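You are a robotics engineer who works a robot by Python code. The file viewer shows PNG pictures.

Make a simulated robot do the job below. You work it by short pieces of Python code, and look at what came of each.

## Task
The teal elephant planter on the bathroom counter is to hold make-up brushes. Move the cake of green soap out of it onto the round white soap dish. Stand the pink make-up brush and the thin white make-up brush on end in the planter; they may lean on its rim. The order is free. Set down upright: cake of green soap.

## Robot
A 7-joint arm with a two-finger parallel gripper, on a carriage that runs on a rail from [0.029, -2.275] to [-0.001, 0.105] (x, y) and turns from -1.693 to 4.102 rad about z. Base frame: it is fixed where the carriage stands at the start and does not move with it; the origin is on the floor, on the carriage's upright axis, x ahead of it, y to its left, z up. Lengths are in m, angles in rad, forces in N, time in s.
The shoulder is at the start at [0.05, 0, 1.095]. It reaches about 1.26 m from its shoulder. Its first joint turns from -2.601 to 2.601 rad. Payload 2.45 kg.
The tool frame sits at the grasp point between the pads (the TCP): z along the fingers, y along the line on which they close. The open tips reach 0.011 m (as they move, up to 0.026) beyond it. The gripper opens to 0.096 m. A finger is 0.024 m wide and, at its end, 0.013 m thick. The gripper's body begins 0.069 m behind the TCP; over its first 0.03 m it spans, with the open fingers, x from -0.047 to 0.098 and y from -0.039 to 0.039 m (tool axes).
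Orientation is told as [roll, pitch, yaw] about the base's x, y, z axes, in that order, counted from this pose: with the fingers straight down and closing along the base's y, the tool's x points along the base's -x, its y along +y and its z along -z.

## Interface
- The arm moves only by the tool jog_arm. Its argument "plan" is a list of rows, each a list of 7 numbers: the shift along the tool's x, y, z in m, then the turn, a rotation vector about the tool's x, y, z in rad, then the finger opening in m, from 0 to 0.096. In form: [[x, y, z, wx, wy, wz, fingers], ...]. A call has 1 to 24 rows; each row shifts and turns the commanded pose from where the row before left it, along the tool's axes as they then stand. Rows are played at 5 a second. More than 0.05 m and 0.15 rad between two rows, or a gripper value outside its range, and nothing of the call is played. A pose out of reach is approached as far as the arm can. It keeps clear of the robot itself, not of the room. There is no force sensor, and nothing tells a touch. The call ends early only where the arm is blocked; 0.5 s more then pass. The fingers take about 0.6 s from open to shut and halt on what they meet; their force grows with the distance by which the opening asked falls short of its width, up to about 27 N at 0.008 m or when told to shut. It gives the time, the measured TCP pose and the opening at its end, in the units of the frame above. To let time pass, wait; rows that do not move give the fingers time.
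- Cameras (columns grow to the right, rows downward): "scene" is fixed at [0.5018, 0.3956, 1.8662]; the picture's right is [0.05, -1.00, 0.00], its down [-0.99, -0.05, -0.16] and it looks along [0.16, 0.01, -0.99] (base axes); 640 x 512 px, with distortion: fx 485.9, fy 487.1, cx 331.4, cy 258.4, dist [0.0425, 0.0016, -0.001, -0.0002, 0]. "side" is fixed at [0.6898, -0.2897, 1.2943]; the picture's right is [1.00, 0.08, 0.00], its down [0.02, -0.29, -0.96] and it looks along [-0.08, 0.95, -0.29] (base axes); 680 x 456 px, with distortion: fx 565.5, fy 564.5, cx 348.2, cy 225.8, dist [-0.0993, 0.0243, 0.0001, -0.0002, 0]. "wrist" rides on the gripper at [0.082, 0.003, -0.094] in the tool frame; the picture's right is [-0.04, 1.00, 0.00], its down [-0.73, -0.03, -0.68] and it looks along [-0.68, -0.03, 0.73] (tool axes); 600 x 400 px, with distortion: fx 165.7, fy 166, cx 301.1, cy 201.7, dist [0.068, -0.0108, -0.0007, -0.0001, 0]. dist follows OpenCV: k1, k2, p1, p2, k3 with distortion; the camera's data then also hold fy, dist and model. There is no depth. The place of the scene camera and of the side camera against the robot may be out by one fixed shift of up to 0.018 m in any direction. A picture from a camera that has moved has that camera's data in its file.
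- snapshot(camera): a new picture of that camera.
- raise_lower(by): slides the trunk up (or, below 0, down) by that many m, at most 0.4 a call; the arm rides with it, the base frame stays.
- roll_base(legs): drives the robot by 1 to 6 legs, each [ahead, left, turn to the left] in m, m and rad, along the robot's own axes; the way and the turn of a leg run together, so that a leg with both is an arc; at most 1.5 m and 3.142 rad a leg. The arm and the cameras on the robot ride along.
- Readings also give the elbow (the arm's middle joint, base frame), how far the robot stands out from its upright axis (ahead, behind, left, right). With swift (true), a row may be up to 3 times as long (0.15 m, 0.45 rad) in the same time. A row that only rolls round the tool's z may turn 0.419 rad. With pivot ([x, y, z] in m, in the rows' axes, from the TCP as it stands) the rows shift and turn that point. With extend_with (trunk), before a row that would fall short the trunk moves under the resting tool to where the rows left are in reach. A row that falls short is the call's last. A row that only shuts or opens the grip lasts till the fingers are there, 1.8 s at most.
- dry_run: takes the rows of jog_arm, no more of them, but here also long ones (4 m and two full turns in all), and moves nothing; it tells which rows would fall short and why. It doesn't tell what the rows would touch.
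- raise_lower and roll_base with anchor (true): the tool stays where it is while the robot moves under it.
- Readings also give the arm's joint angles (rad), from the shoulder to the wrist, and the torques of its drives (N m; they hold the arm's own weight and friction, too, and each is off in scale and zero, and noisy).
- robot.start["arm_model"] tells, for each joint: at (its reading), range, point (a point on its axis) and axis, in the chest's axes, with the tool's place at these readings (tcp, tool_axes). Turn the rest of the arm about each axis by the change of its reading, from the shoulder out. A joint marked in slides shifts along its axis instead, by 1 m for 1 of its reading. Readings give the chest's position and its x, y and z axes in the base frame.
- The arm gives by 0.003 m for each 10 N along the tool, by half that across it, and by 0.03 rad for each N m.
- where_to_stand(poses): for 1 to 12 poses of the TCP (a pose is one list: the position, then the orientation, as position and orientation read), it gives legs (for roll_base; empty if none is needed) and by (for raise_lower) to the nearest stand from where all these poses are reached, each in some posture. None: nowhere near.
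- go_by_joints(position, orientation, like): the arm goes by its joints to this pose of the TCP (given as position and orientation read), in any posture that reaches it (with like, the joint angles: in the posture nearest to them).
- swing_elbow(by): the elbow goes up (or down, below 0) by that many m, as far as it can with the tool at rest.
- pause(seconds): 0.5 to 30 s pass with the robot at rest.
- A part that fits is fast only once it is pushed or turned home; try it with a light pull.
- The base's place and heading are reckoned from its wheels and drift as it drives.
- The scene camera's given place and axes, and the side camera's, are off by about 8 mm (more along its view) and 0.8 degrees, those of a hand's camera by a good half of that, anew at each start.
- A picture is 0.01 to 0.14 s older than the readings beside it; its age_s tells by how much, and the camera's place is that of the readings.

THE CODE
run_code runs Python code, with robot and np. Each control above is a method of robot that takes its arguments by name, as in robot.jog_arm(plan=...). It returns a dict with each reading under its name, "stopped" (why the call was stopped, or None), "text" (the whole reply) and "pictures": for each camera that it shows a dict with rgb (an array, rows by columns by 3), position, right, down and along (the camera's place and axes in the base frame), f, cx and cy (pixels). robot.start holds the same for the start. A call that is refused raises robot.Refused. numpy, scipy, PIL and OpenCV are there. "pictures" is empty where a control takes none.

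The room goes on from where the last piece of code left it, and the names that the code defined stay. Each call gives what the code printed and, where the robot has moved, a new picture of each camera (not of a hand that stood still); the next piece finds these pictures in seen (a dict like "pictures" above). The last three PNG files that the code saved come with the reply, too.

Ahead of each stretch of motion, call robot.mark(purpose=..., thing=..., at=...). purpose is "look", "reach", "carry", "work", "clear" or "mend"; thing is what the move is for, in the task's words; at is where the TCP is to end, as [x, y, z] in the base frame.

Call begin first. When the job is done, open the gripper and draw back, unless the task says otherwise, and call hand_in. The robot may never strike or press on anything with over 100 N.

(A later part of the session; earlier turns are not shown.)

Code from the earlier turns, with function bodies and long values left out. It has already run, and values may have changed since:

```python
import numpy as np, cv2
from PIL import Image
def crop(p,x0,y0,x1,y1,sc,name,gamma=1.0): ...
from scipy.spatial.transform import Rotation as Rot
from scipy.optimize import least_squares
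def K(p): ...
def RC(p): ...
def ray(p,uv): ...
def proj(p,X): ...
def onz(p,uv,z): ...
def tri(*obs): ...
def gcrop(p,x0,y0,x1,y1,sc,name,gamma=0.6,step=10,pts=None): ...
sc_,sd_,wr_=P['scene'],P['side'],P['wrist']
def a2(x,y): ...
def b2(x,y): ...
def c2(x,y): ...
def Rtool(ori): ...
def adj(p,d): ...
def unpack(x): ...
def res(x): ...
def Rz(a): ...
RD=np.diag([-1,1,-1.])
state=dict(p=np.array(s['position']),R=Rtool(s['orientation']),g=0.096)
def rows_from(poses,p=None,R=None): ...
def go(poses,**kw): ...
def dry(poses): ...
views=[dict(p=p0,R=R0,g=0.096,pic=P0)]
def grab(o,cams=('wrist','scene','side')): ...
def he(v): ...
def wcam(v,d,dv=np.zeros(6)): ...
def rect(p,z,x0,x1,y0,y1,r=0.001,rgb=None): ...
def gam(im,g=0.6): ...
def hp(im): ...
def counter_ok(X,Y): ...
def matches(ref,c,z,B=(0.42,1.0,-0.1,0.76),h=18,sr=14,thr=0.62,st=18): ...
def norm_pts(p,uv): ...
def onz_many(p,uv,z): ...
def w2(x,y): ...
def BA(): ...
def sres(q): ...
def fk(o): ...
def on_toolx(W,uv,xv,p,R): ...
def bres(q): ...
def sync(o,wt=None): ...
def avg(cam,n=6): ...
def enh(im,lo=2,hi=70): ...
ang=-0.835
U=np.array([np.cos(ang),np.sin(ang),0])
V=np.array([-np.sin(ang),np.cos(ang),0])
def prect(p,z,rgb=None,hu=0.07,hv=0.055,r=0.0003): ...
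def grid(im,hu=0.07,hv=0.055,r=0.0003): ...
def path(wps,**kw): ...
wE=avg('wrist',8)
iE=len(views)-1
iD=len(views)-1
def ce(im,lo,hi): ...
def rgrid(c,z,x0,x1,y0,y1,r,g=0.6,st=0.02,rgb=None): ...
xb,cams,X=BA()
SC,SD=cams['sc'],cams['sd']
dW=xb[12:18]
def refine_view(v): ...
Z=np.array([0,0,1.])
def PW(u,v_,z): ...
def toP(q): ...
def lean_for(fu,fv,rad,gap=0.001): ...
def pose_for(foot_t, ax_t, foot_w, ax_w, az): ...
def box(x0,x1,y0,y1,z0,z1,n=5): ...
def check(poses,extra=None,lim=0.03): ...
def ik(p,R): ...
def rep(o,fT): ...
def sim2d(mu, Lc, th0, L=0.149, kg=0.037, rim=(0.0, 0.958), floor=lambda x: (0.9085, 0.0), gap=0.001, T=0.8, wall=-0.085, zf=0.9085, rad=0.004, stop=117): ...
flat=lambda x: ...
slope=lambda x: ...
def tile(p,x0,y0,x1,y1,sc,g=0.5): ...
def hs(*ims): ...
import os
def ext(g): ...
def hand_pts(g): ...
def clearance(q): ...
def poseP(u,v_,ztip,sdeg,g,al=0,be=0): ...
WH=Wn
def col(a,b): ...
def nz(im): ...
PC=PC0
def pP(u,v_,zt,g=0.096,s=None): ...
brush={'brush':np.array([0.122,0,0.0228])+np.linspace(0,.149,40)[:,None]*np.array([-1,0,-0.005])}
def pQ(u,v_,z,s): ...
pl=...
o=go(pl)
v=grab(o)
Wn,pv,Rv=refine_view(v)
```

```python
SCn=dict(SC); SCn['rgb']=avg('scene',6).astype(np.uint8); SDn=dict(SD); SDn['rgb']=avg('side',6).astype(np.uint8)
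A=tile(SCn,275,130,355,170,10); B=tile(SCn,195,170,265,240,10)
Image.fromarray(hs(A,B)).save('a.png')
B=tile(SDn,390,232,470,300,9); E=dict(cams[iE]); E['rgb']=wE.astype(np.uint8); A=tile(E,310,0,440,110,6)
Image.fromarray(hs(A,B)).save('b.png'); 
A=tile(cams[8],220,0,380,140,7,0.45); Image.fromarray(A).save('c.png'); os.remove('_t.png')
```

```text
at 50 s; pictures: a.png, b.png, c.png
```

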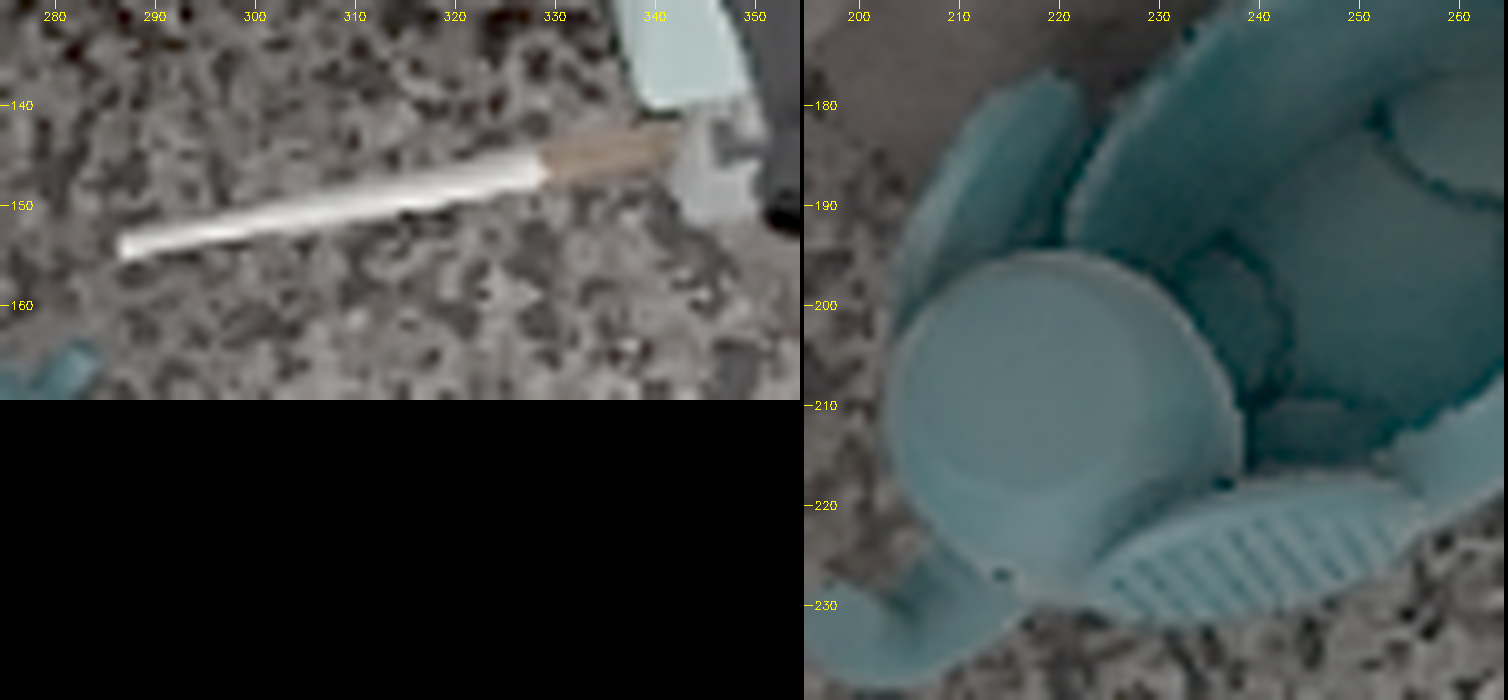

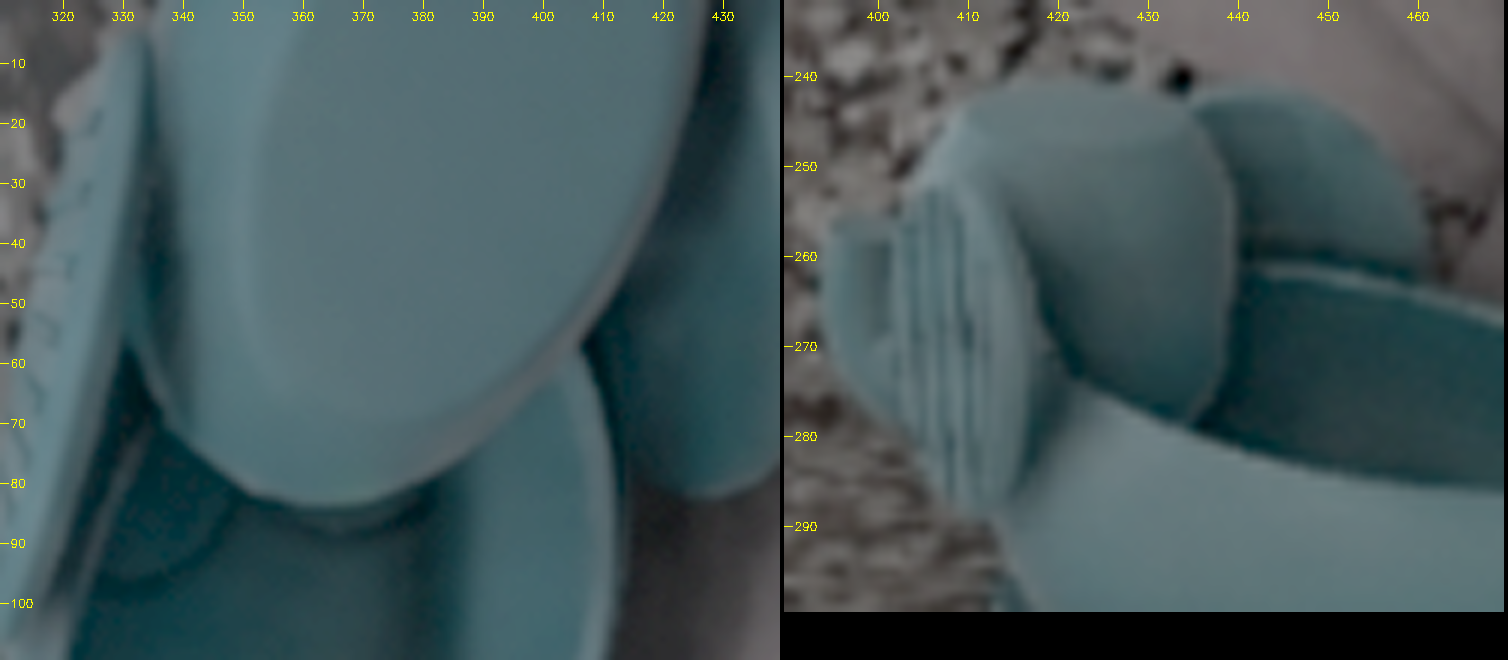

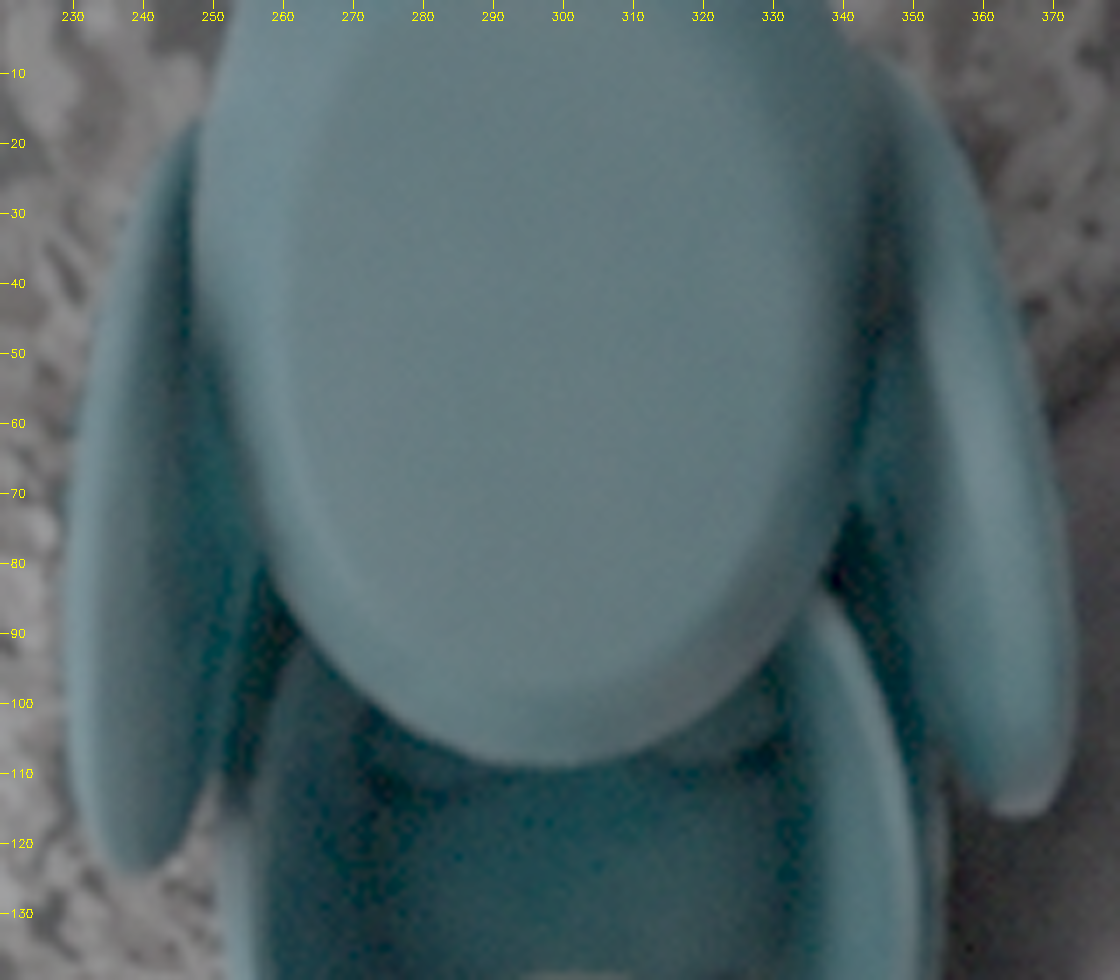

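```python
for nm,ob in (('foot',[(SC,(286.4,154.3)),(SD,(504.2,282.8))]),('ferr',[(SC,(328.8,145.7)),(Wn,(300.3,131.5))]),('tip',[(Wn,(303.7,206)),(SD,(554,326))])):
    q,e=tri(*ob); print(nm,Rv.T@(q-pv),e)
hsil=[(SC,[(219,194.4),(226,196.5),(232,201),(236.5,208),(238.4,215),(211,196),(205.5,200.5),(202.8,209),(203.5,216.5),(207,222.5)]),
(SD,[(436,244.5),(438.7,250),(439.7,257),(439.4,267),(438,274),(435,278.5),(404,251)]),
(cams[iE],[(338,71),(350,80.5),(363,84),(377,81.5),(390,74),(401,63),(412,46),(421,27),(426,8)]),
(cams[8],[(258,80),(265,93),(277,103),(290,108.5),(300,109.3),(312,106.5),(324,99),(334,87),(341,72)])]
def hres(q):
    cu,cv_,a,b,zc,hz=q; r=[]
    for p,uvs in hsil:
        for uv in uvs:
            o_,d=ray(p,uv); zs=np.linspace(0.935,0.992,120); P_=toP(o_+((zs-o_[2])/d[2])[:,None]*d)
            k=np.sqrt(np.maximum(1-((zs-zc)/hz)**2,.01)); F=np.hypot((P_[:,0]-cu)/a,(P_[:,1]-cv_)/b)-k
            r.append(F.min()*0.033/0.0005)
    return np.array(r)
f=least_squares(hres,[-.07,0,.033,.033,.965,.04],x_scale=.001); HEAD=f.x; print(HEAD,f.fun.round(1))
print('rim far',toP([onz(SC,u_,.958) for u_ in [(222,193.5),(223.5,188.5),(227.5,182),(233,175.5)]])[:,:2].round(4).tolist())
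print('rim far E',toP([onz(cams[iE],u_,.958) for u_ in [(403,63),(407,73),(409,87),(409,100)]])[:,:2].round(4).tolist())
print('rim far 8',toP([onz(cams[8],u_,.958) for u_ in [(336,87),(342,96),(346.5,110),(348.5,125)]])[:,:2].round(4).tolist())
print('rim near 8',toP([onz(cams[8],u_,.958) for u_ in [(264,94),(260,104),(257.5,117),(257.5,130)]])[:,:2].round(4).tolist())
print('rim near E',toP([onz(cams[iE],u_,.958) for u_ in [(336,72),(329,84),(324,98)]])[:,:2].round(4).tolist())
rimW2=[(222,20),(233,50),(248,77),(266,97),(285,104),(303,102),(322,91),(343,65),(361,35),(376,5)]
print('rim rear',toP([onz(WH,u_,.958) for u_ in rimW2])[:,:2].round(4).tolist())
```

```text
foot [ 0.1206 -0.0011  0.0237] [0.0001, 0.0001]
ferr [ 0.0368 -0.0001  0.0229] [0.0, 0.0]
tip [-0.0294 -0.0006  0.0219] [0.0006, 0.0006]
[-0.0711 -0.0003  0.0321  0.0321  0.9595  0.0493] [ 0.  -1.7 -2.6 -2.1  1.5  0.3  0.3 -1.5 -0.  -0.2 -2.1 -0.1 -1.1 -0.9  0.7  0.9  1.6 -2.8 -2.2  0.1  1.7  2.   0.8 -1.3 -1.2 -0.8 -0.4  1.5  0.6
  0.4  0.5  1.   1.8  2.2  2. ]
rim far [[-0.0464, 0.0289], [-0.0381, 0.0352], [-0.0242, 0.0409], [-0.0079, 0.0447]]
rim far E [[-0.0456, 0.0316], [-0.0377, 0.0369], [-0.0264, 0.0416], [-0.0153, 0.0445]]
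rim far 8 [[-0.0493, 0.0292], [-0.0428, 0.0347], [-0.0322, 0.0397], [-0.0197, 0.043]]
rim near 8 [[-0.049, -0.0295], [-0.0424, -0.0345], [-0.0327, -0.0393], [-0.0218, -0.0422]]
rim near E [[-0.0511, -0.0257], [-0.0437, -0.0324], [-0.0336, -0.0378]]
rim rear [[0.0264, -0.0384], [0.0376, -0.0344], [0.0492, -0.0267], [0.0587, -0.0152], [0.0611, -0.0014], [0.0581, 0.0116], [0.05, 0.024], [0.0351, 0.0343], [0.0214, 0.0407], [0.0101, 0.0443]]
at 50 s; pictures: none, as the robot has not moved
```

```python
def nz2(im,s=2.5,k=420): 
    g=im.astype(np.float32).mean(2); g=np.log(np.clip(g,0,45)+3); g=cv2.GaussianBlur(g,(0,0),s)-cv2.GaussianBlur(g,(0,0),40); return np.dstack([np.clip(128+g*k,0,255).astype(np.uint8)]*3).copy()
PC0=PC.copy(); ims=[]
for c,rgb,cu,flip in ((cams[1],None,-0.035,0),(cams[iE],wE,-0.035,0),(SCn,None,-0.035,0),(WH,None,0.035,1)):
    PC=PC0+cu*U[:2]; im=prect(c,0.905,rgb,hu=0.03,hv=0.045,r=0.00015)
    if flip: im=im[::-1]
    im=nz2(im*(1 if c is not WH and c is not SCn else 0.7))
    for a in np.arange(-0.06,-0.005,0.01):
        for b in np.arange(-0.04,0.041,0.01): cv2.circle(im,(int((b+.045)/.00015),int((a+.065)/.00015)),2,(255,0,0) if abs(a+.04)>1e-6 else (0,255,0),-1)
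    ims.append(im)
PC=PC0
Image.fromarray(np.vstack([np.hstack(ims[:2]),np.hstack(ims[2:])])).save('a.png')
```

```text
at 50 s; pictures: a.png
```

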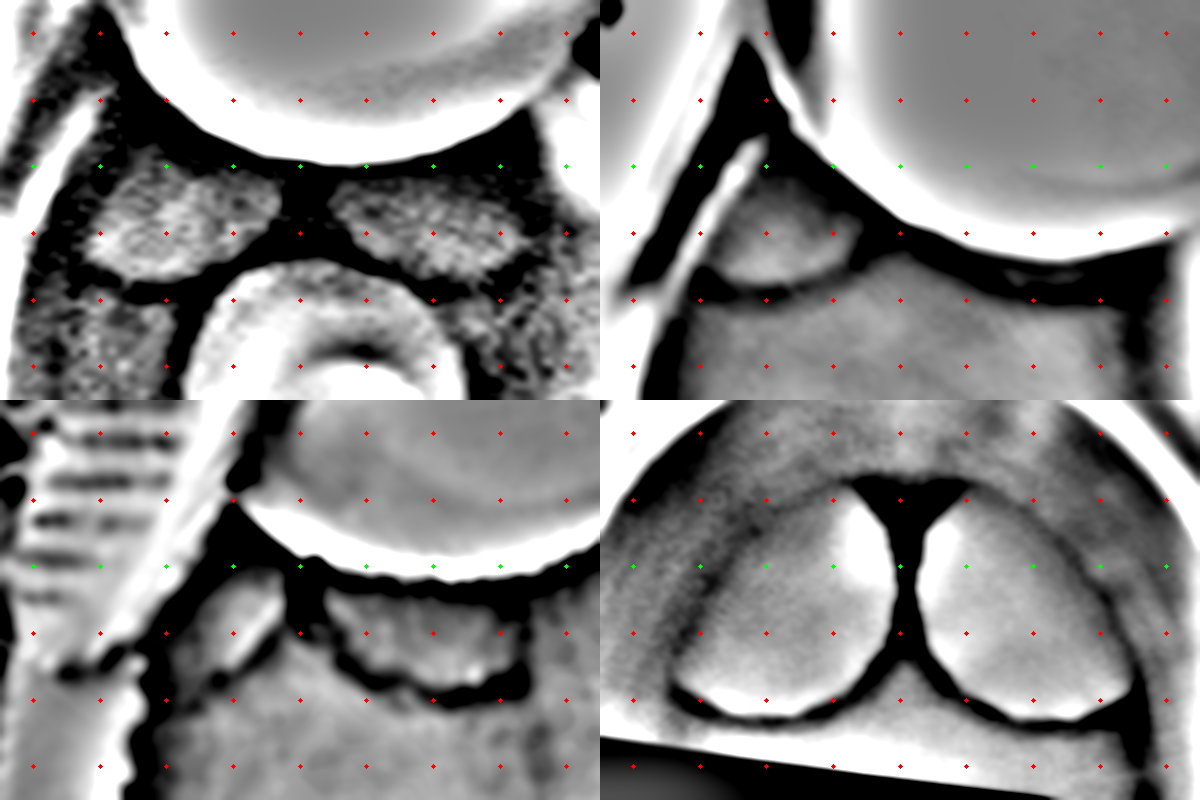

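```python
RA,RB,RU=0.0635,0.0445,-0.0025
tt=np.linspace(-np.pi,np.pi,4001); RIM=np.c_[RU+RA*np.cos(tt),RB*np.sin(tt),np.full(len(tt),0.9575)]
def gaps(foot,a,radf):
    # gaps (m) of a brush (planter frame) to the rim and to the head, with normals and stations
    w=RIM-foot; s_=w@a; dv=w-s_[:,None]*a; d=np.linalg.norm(dv,axis=1); i=d.argmin()
    pr=foot+s_[i]*a; ins=np.hypot((pr[0]-RU)/RA,pr[1]/RB)<1
    gr=(d[i] if ins else -d[i])-radf(s_[i]); nr=-dv[i]/d[i]
    ss=np.linspace(0.035,0.085,200); q=foot+ss[:,None]*a; rr=0.0321*np.sqrt(np.maximum(1-((q[:,2]-.9595)/.0493)**2,0)); dd=np.hypot(q[:,0]+.0711,q[:,1]+.0003)-rr-radf(ss); j=dd.argmin()
    nh=np.r_[q[j,0]+.0711,q[j,1]+.0003,0]; nh-=a*(nh@a); nh/=np.linalg.norm(nh)
    return gr,dd[j],nr,nh,s_[i],ss[j]
def axis_of(t): a=np.r_[t,1.]; return a/np.linalg.norm(a)
def notch(foot,radf,Lc):
    f=least_squares(lambda t:np.array(gaps(foot,axis_of(t),radf)[:2])*1e3,[-0.14,0.08*np.sign(foot[1])],diff_step=1e-2); a=axis_of(f.x); gr,gh,nr,nh,sr,sh=gaps(foot,a,radf)
    N=np.linalg.lstsq(np.c_[np.cross(sr*a,nr),np.cross(sh*a,nh)],-np.cross(Lc*a,[0,0,-1.]),rcond=None)[0]; Ff=np.array([0,0,1.])-N[0]*nr-N[1]*nh
    print('foot',foot,'tilt',f.x,'deg %.1f'%np.degrees(np.arccos(a[2])),'N rim/head',N,'mu needed %.2f'%(np.hypot(*Ff[:2])/Ff[2])); return a
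radW=lambda s_:0.0024+0.0019*np.minimum(s_/0.083,1)
radP=lambda s_:0.004+0.0032*np.minimum(s_/0.089,1)
for ft in [(-.036,-.022),(-.039,-.0215),(-.040,-.023),(-.041,-.022),(-.042,-.0235)]: notch(np.r_[ft,0.905],radW,0.09)
for ft in [(-.036,.021),(-.038,.022),(-.039,.023)]: notch(np.r_[ft,0.905],radP,0.102)
```

```text
foot [-0.036 -0.022  0.905] tilt [-0.2082 -0.099 ] deg 13.0 N rim/head [0.3694 0.1488] mu needed 0.39
foot [-0.039  -0.0215  0.905 ] tilt [-0.1556 -0.1058] deg 10.7 N rim/head [0.3127 0.0878] mu needed 0.32
foot [-0.04  -0.023  0.905] tilt [-0.1364 -0.0781] deg 8.9 N rim/head [0.2621 0.0938] mu needed 0.27
foot [-0.041 -0.022  0.905] tilt [-0.1192 -0.0956] deg 8.7 N rim/head [0.2581 0.0548] mu needed 0.26
foot [-0.042  -0.0235  0.905 ] tilt [-0.1    -0.0677] deg 6.9 N rim/head [0.2056 0.061 ] mu needed 0.21
foot [-0.036  0.021  0.905] tilt [-0.149   0.1066] deg 10.4 N rim/head [0.3412 0.1026] mu needed 0.35
foot [-0.038  0.022  0.905] tilt [-0.1129  0.0873] deg 8.1 N rim/head [0.2709 0.0727] mu needed 0.27
foot [-0.039  0.023  0.905] tilt [-0.0944  0.0686] deg 6.7 N rim/head [0.2225 0.0658] mu needed 0.22
at 50 s; pictures: none, as the robot has not moved
```

```python
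fT=np.array([0.1206,-0.0008,0.0237]); aT=np.array([-0.0294,-0.0002,0.0222])-fT; aT/=np.linalg.norm(aT)
brush={'brush':fT+np.linspace(0,.149,40)[:,None]*aT}
FW=np.array([-0.0405,-0.023,0.905]); aN=notch(FW,radW,0.09)
def toW(a): return a[0]*U+a[1]*V+a[2]*Z
ln=aN[:2]/np.linalg.norm(aN[:2]); LW=toW(np.r_[ln,0]); th0=np.radians(4)
a0=np.sin(th0)*LW+np.cos(th0)*Z; az=np.arctan2(LW[1],LW[0])-np.pi/2; az=(az+np.pi)%(2*np.pi)-np.pi; print(az)
pF,RF=pose_for(fT,aT,PW(FW[0],FW[1],0.9085),a0,az); print(pF)
def Ryp(y,p): return Rz(y)@Rot.from_rotvec([0,-p,0]).as_matrix()@RD
hov=pF+0.018*U+0.002*V+0.066*Z
pl=path([(np.array([0.875,0.395,1.045]),Ryp(-0.8,0.12),0.),(np.array([0.82,0.43,1.09]),Ryp(0.2,0.55),0.),(np.array([0.785,0.495,1.108]),Ryp(0.95,1.15),0.),(hov,RF,0.)],vmax=0.04,wmax=0.147)
print(len(pl)); check(pl,brush,lim=0.03); print([ik(p,R).tolist() for p,R,g in pl[::3]],ik(hov,RF),ik(pF,RF))
pl2=[(hov+(pF-hov)*np.array([f_**2,f_**2,f_]),RF,0.) for f_ in np.linspace(0.2,1,5)]
check(pl2,brush,lim=0.03); check([(pF+0.012*LW,RF,0.022)],lim=0.03)
dry(pl+pl2)
```

```text
foot [-0.0405 -0.023   0.905 ] tilt [-0.1274 -0.0777] deg 8.5 N rim/head [0.2498 0.0806] mu needed 0.25
1.2834021512127398
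[0.7388 0.5667 1.029 ]
24
{('brush', 'belly'): (0.016, 22), ('brush', 'head'): (0.0205, 23), ('brush', 'tail'): (0.0206, 0), ('brush', 'ears'): (0.0211, 22), ('wrist', 'frame'): (0.0246, 0), ('body', 'frame'): (0.0291, 0)}
[[-0.43, 1.7, 0.94, -0.02, -1.7], [-0.47, 1.75, 0.93, -0.1, -1.72], [-0.51, 1.77, 0.88, -0.19, -1.59], [-0.54, 1.79, 0.83, -0.22, -1.42], [-0.55, 1.8, 0.78, -0.15, -1.2], [-0.53, 1.77, 0.73, 0.13, -0.9], [-0.5, 1.72, 0.71, 0.62, -0.72], [-0.49, 1.62, 0.72, 1.33, -0.72]] [-0.5   1.57  0.73  1.55 -0.79] [-0.52  1.48  0.73  1.65 -0.77]
{('brush', 'head'): (0.0038, 4), ('brush', 'belly'): (0.0051, 4), ('brush', 'legs'): (0.0085, 4), ('brush', 'ears'): (0.0156, 4), ('knuckle', 'ears'): (0.0178, 4), ('finger', 'head'): (0.0226, 4), ('finger', 'ears'): (0.0226, 4), ('link', 'ears'): (0.0228, 4), ('brush', 'counter'): (0.0297, 4)}
{('knuckle', 'ears'): (0.0178, 0), ('finger', 'head'): (0.0221, 0), ('finger', 'ears'): (0.0221, 0), ('link', 'ears'): (0.0224, 0)}
29 every row is in reach
at 50 s; pictures: scene, wrist, side
```

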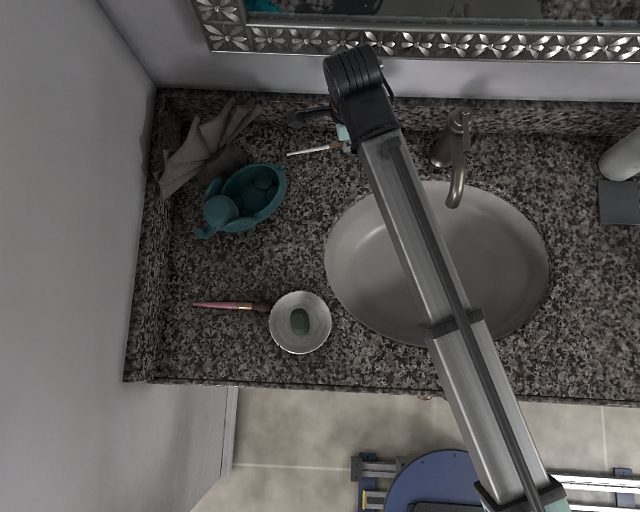

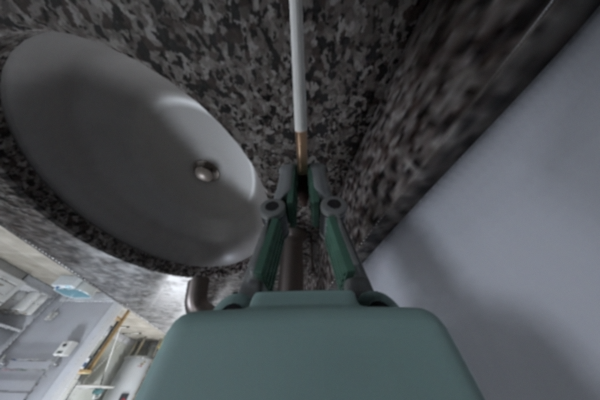

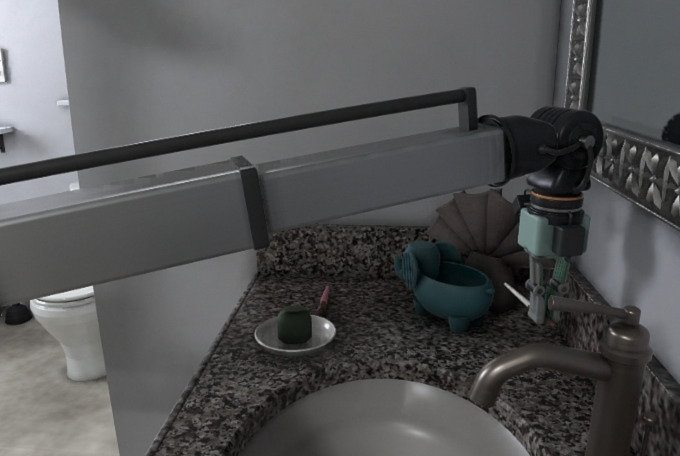

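```python
robot.mark(purpose='carry',thing='thin white make-up brush',at=list(map(float,pF)))
o=go(pl); v=grab(o); rep(o,fT); print('cmd',toP(state['p']+state['R']@fT))
Wn=wcam(v,dW)
gcrop(v['pic']['side'],380,150,500,320,7,'b.png',0.6)
gcrop(v['pic']['scene'],190,150,300,260,9,'c.png',0.5)
gcrop(v['pic']['wrist'],180,0,440,240,4,'a.png',0.6,step=20)
```

```text
time: 55.5
position: [0.7509, 0.5561, 1.0949]
orientation: [-1.494, -1.503, 2.776]
finger_gap: 0.0095
joint angles: [-0.499, 1.573, 0.12, 0.147, 1.56, -0.784, -1.63]
joint torques: [0.53, 23.86, 0.25, 0.56, 1.18, 0.01, -0.03]
elbow: [0.6031, 0.3003, 1.0966]
joints allow a turn about the tool's z of: [4.538, -1.396]
trunk travel left (down, up): [-0.6, 0.11]
robot x, y, heading: [0.0008, -0.0022, 0.0]
stands out: [0.775, 0.267, 0.586, 2.487]
chest position: [-0.0002, 0.0005, 1.0958]
chest axes: [[1.0, 0.0, 0.0], [0.0, 1.0, 0.0], [0.0, 0.0, 1.0]]
err [-0.0015  0.0014 -0.0001] [ 0.0041 -0.0031 -0.0009]
read foot [[-0.0246 -0.0205  0.9745]]
fk foot [[-0.0255 -0.0215  0.9757]]
cmd [[-0.0225 -0.021   0.9745]]
at 56 s; pictures: scene, wrist, side, b.png, c.png, a.png
```

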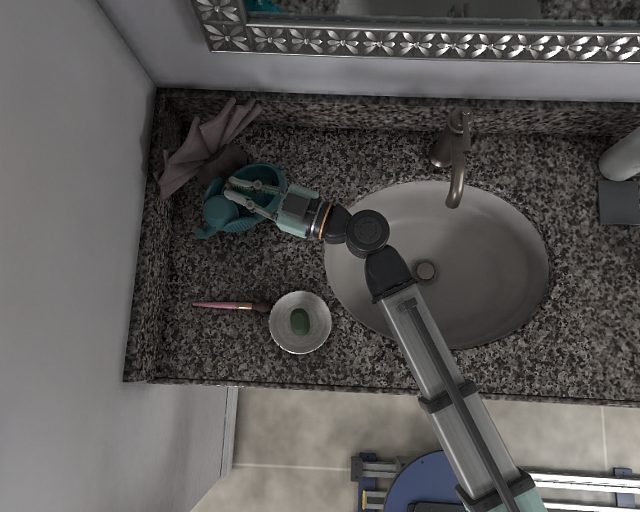

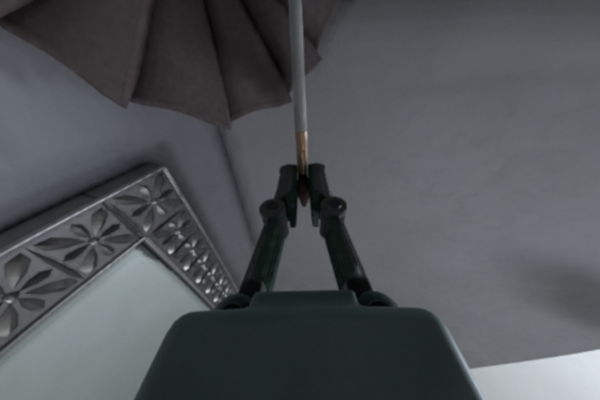

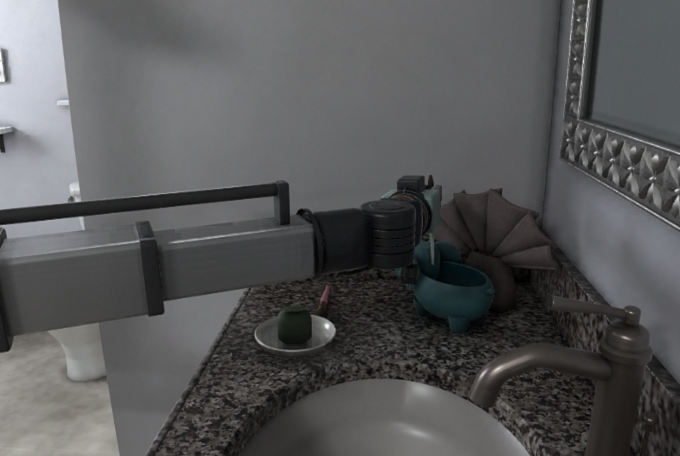

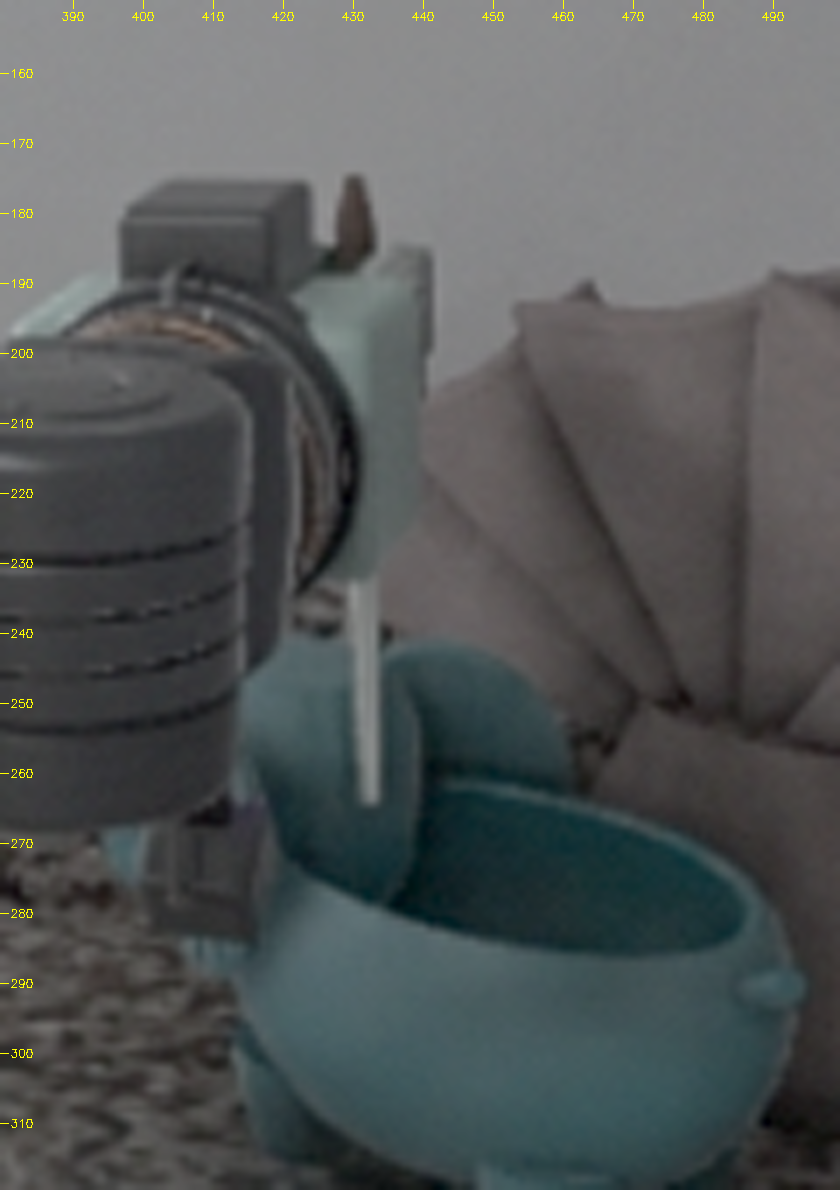

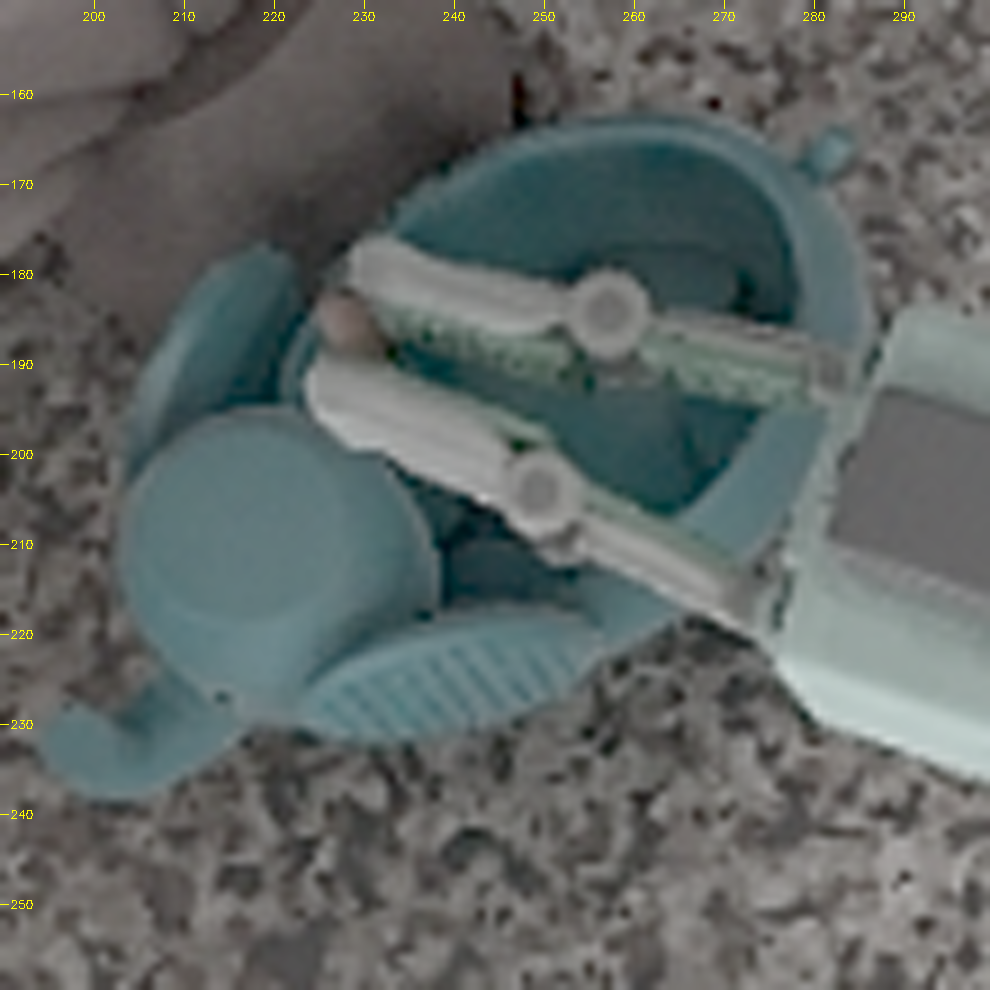

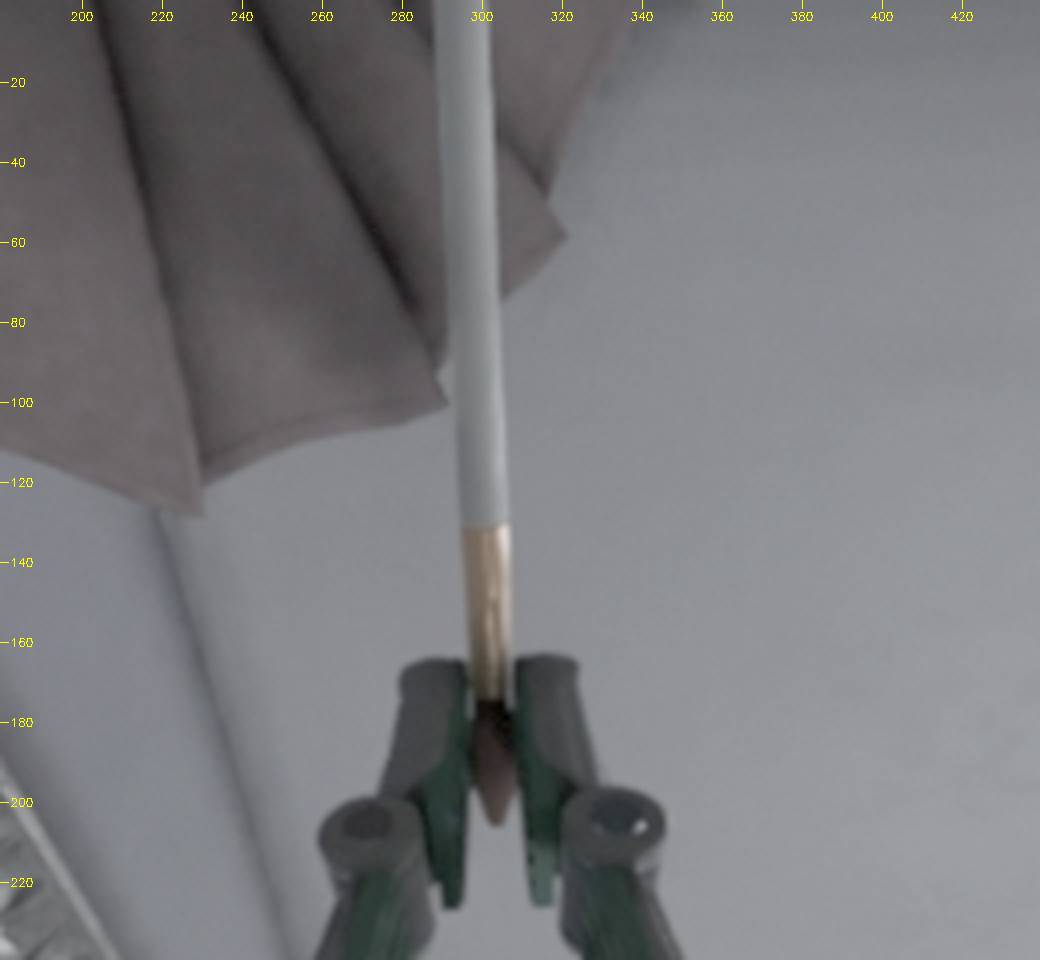

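```python
def teal(im): 
    f_=im.astype(np.float32); return cv2.GaussianBlur(np.clip((f_[...,1]+f_[...,2])/2-f_[...,0],0,None)/(f_.mean(2)+10),(0,0),0.8)
def shift(a,b,box_):
    x0,y0,x1,y1=box_; A_=a[y0:y1,x0:x1]; w=np.eye(2,3,dtype=np.float32); w[0,2]=4;w[1,2]=4
    _,w=cv2.findTransformECC(A_,b[y0-4:y1+4,x0-4:x1+4],w,cv2.MOTION_TRANSLATION,(3,100,1e-6),None,1); return (w[:,2]-4).round(2)
gr=lambda im:im.astype(np.float32).mean(2)
now=avg('scene',6); ref=views[iD]['pic']['scene']['rgb']
for nm,im in (('start',sc_['rgb']),('prev',SCn['rgb']),('now',now)):
    print(nm,'trunk',shift(teal(ref),teal(im),(188,222,215,244)),'tail',shift(teal(ref),teal(im),(266,158,292,178)),'ear',shift(teal(ref),teal(im),(222,222,260,240)),'bg',shift(gr(ref),gr(im),(190,250,260,290)))
q,e=tri((SC,(227,183.5)),(SD,(430,174.7))); tipT=fT+0.150*aT
print('tip',toP(q),e,'read',toP(v['p']+v['R']@tipT),'cmd',toP(state['p']+state['R']@tipT))
print('foot px',proj(SD,v['p']+v['R']@fT),'tip px',proj(SD,v['p']+v['R']@tipT),proj(SC,v['p']+v['R']@tipT))
A=cv2.resize(gam(now.astype(np.uint8)[170:205,210:245],.5),None,fx=22,fy=22,interpolation=cv2.INTER_CUBIC)
for t_,c in ((tipT,(255,0,0)),(fT+0.128*aT,(0,255,0))):
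    u_=proj(SC,v['p']+v['R']@t_)[0]; cv2.circle(A,(int((u_[0]-210+.5)*22),int((u_[1]-170+.5)*22)),4,c,-1)
Image.fromarray(A).save('a.png')
```

```text
start trunk [0.02 0.78] tail [-0.46 -0.77] ear [-0.63  0.19] bg [-0. -0.]
prev trunk [0.57 0.45] tail [-0.31 -0.98] ear [-0.13 -0.37] bg [-0.   -0.01]
now trunk [0.58 0.46] tail [-0.57 -0.91] ear [-0.35 -0.27] bg [-0.01 -0.01]
tip [[-0.0319 -0.0303  1.1224]] [0.0008, 0.0008] read [[-0.0334 -0.0267  1.1241]] cmd [[-0.0314 -0.0264  1.1241]]
foot px [[433.0956 263.3328]] tip px [[430.4701 173.3382]] [[224.6395 181.4803]]
at 56 s; pictures: a.png
```

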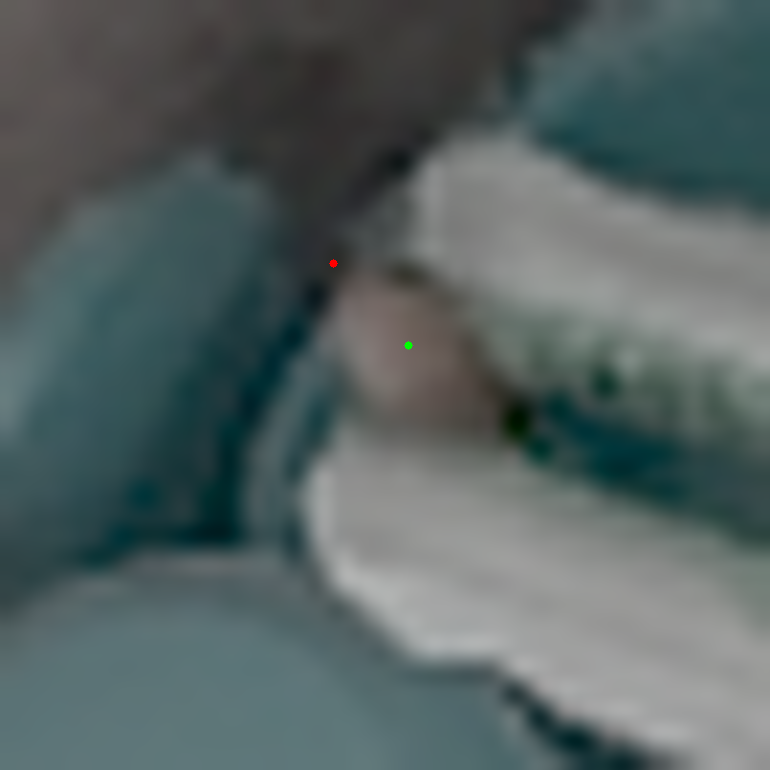

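```python
off=0.0023*U+0.0008*V
o=go(path([(pF+off+0.008*U+0.001*V+0.035*Z,RF,0.),(pF+off+0.002*U+0.014*Z,RF,0.),(pF+off+0.0025*Z,RF,0.)],vmax=0.016))
v=grab(o); rep(o,fT); t0=np.array(o['joint torques'])
gcrop(v['pic']['side'],380,190,500,330,7,'b.png',0.6)
gcrop(v['pic']['scene'],195,170,285,250,11,'c.png',0.5)
gcrop(v['pic']['wrist'],200,40,440,240,4,'a.png',0.5,step=20)
```

```text
time: 57.3
position: [0.7394, 0.5672, 1.0328]
orientation: [-1.488, -1.503, 2.773]
finger_gap: 0.0095
joint angles: [-0.52, 1.485, 0.12, 0.147, 1.653, -0.766, -1.756]
joint torques: [0.76, 23.67, -3.25, -1.86, 0.99, -0.12, -0.01]
elbow: [0.5893, 0.3101, 1.0425]
joints allow a turn about the tool's z of: [4.712, -1.222]
trunk travel left (down, up): [-0.6, 0.11]
robot x, y, heading: [0.0008, -0.0022, 0.0]
stands out: [0.764, 0.267, 0.597, 2.487]
chest position: [-0.0002, 0.0005, 1.0958]
chest axes: [[1.0, 0.0, 0.0], [0.0, 1.0, 0.0], [0.0, 0.0, 1.0]]
err [-0.0015  0.0017  0.0013] [ 0.0037 -0.0029  0.0021]
read foot [[-0.0406 -0.0217  0.9124]]
fk foot [[-0.0412 -0.0207  0.9121]]
at 57 s; pictures: scene, wrist, side, b.png, c.png, a.png
```

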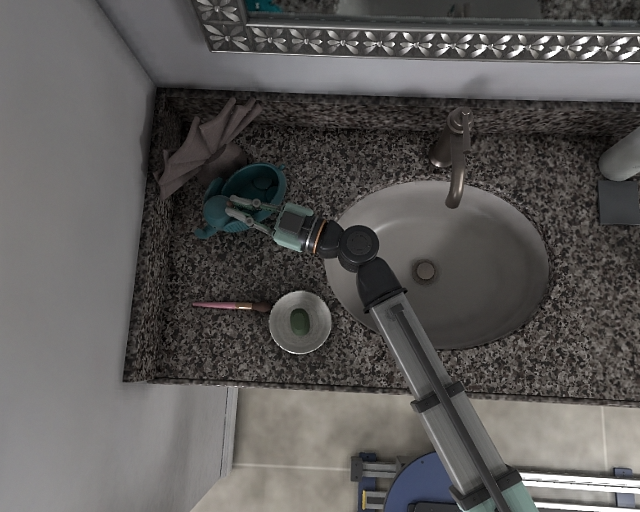

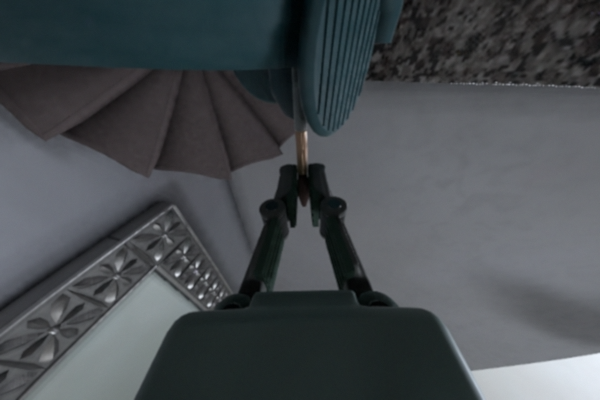

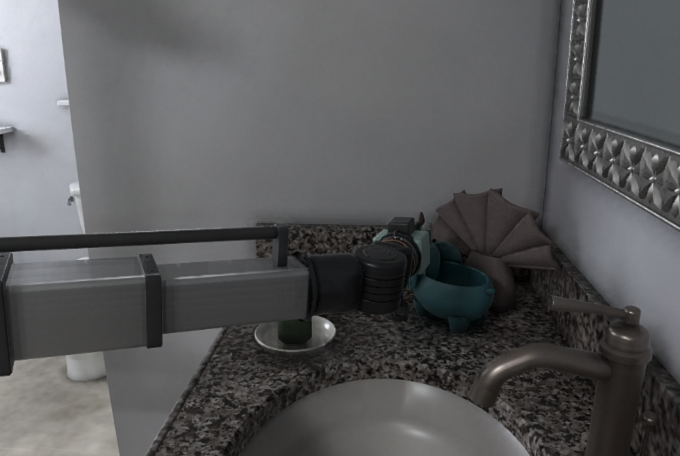

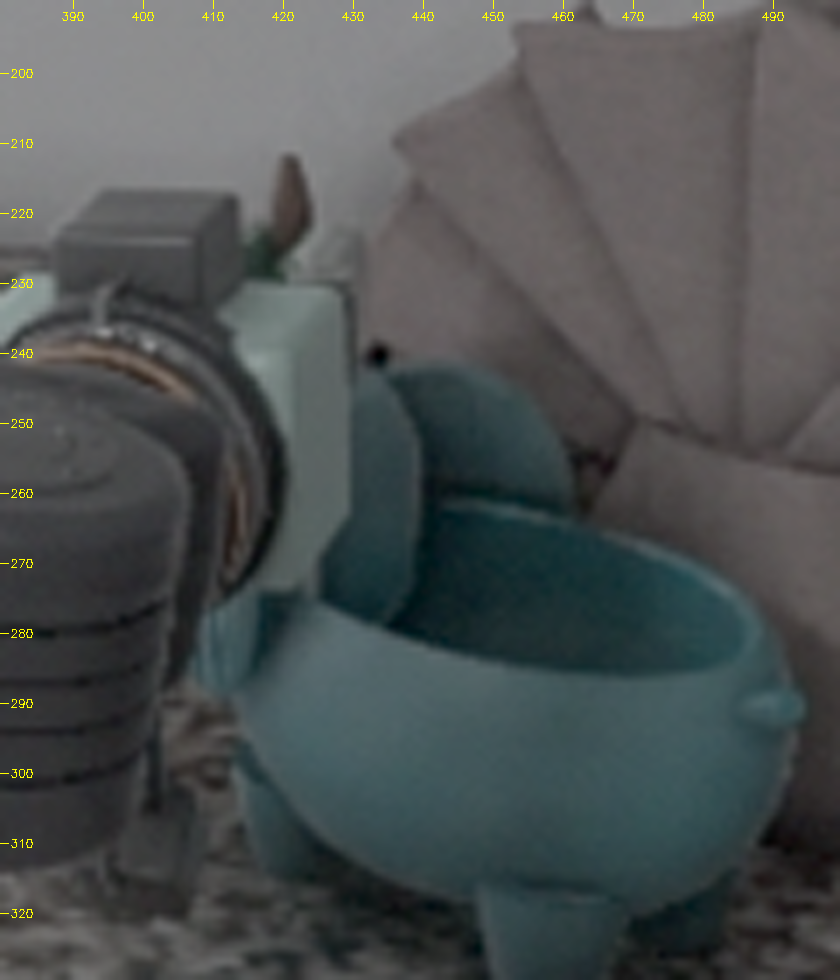

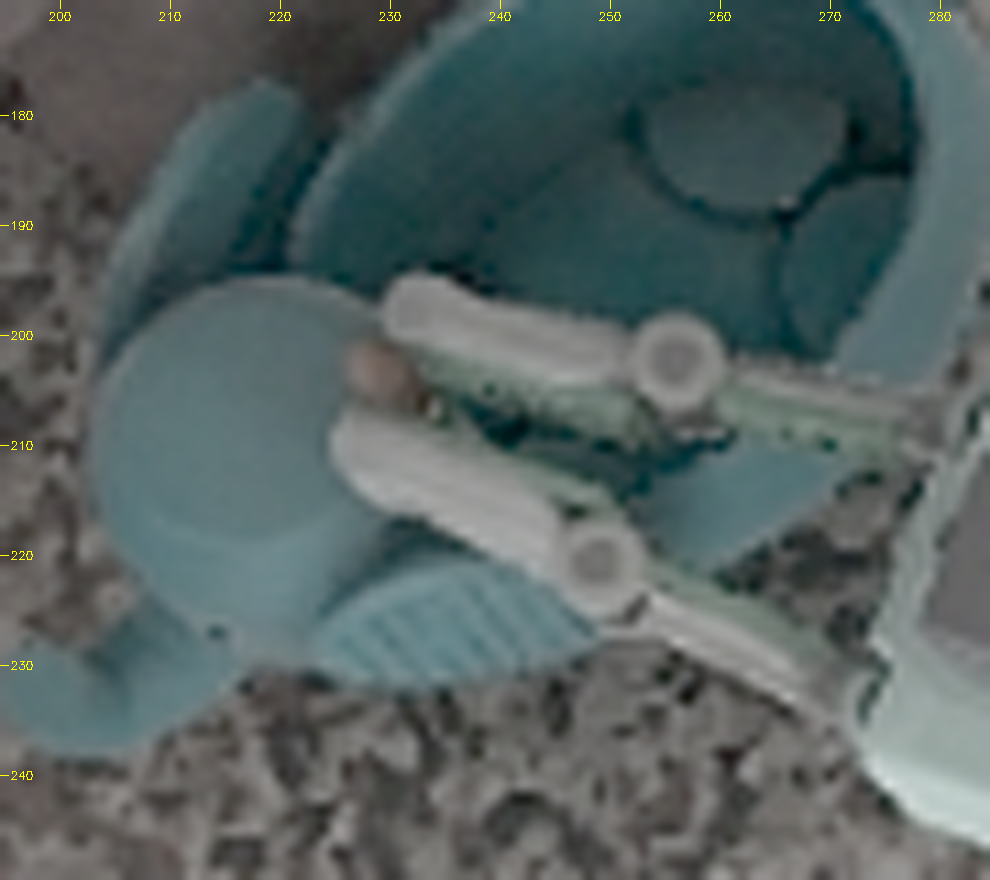

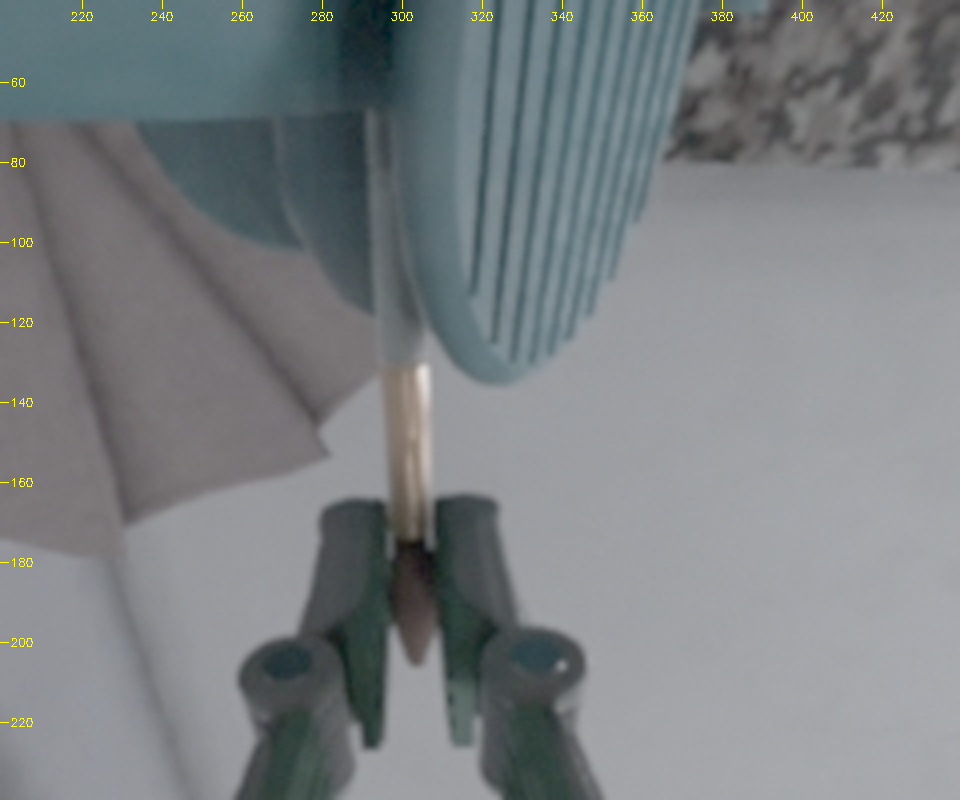

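```python
print('tip px',proj(SD,v['p']+v['R']@tipT),'bulge',proj(SC,v['p']+v['R']@(fT+0.128*aT)))
o=go(path([(state['p']-0.0006*V-0.0042*Z,RF,0.)],n=3))
v=grab(o); rep(o,fT); print(np.array(o['joint torques'])-t0)
gcrop(v['pic']['wrist'],240,100,380,240,6,'a.png',0.5,step=20)
```

```text
tip px [[421.3006 209.4816]] bulge [[229.0877 202.9904]]
time: 58.2
position: [0.7389, 0.5664, 1.0295]
orientation: [-1.519, -1.503, 2.804]
finger_gap: 0.0095
joint angles: [-0.52, 1.48, 0.12, 0.147, 1.66, -0.768, -1.766]
joint torques: [1.58, 22.49, -4.01, -2.53, 0.86, -0.12, -0.05]
elbow: [0.5914, 0.3102, 1.0384]
joints allow a turn about the tool's z of: [4.712, -1.222]
trunk travel left (down, up): [-0.6, 0.11]
robot x, y, heading: [0.0008, -0.0022, 0.0]
stands out: [0.764, 0.267, 0.597, 2.487]
chest position: [-0.0003, 0.0004, 1.0958]
chest axes: [[1.0, 0.0, 0.0001], [0.0, 1.0, 0.0001], [-0.0001, -0.0001, 1.0]]
err [-0.0016  0.0013  0.0022] [ 0.0057 -0.0036  0.0022]
read foot [[-0.0405 -0.0224  0.9091]]
fk foot [[-0.0414 -0.021   0.909 ]]
[ 0.82 -1.18 -0.76 -0.67 -0.13  0.   -0.04]
at 58 s; pictures: scene, wrist, side, a.png
```

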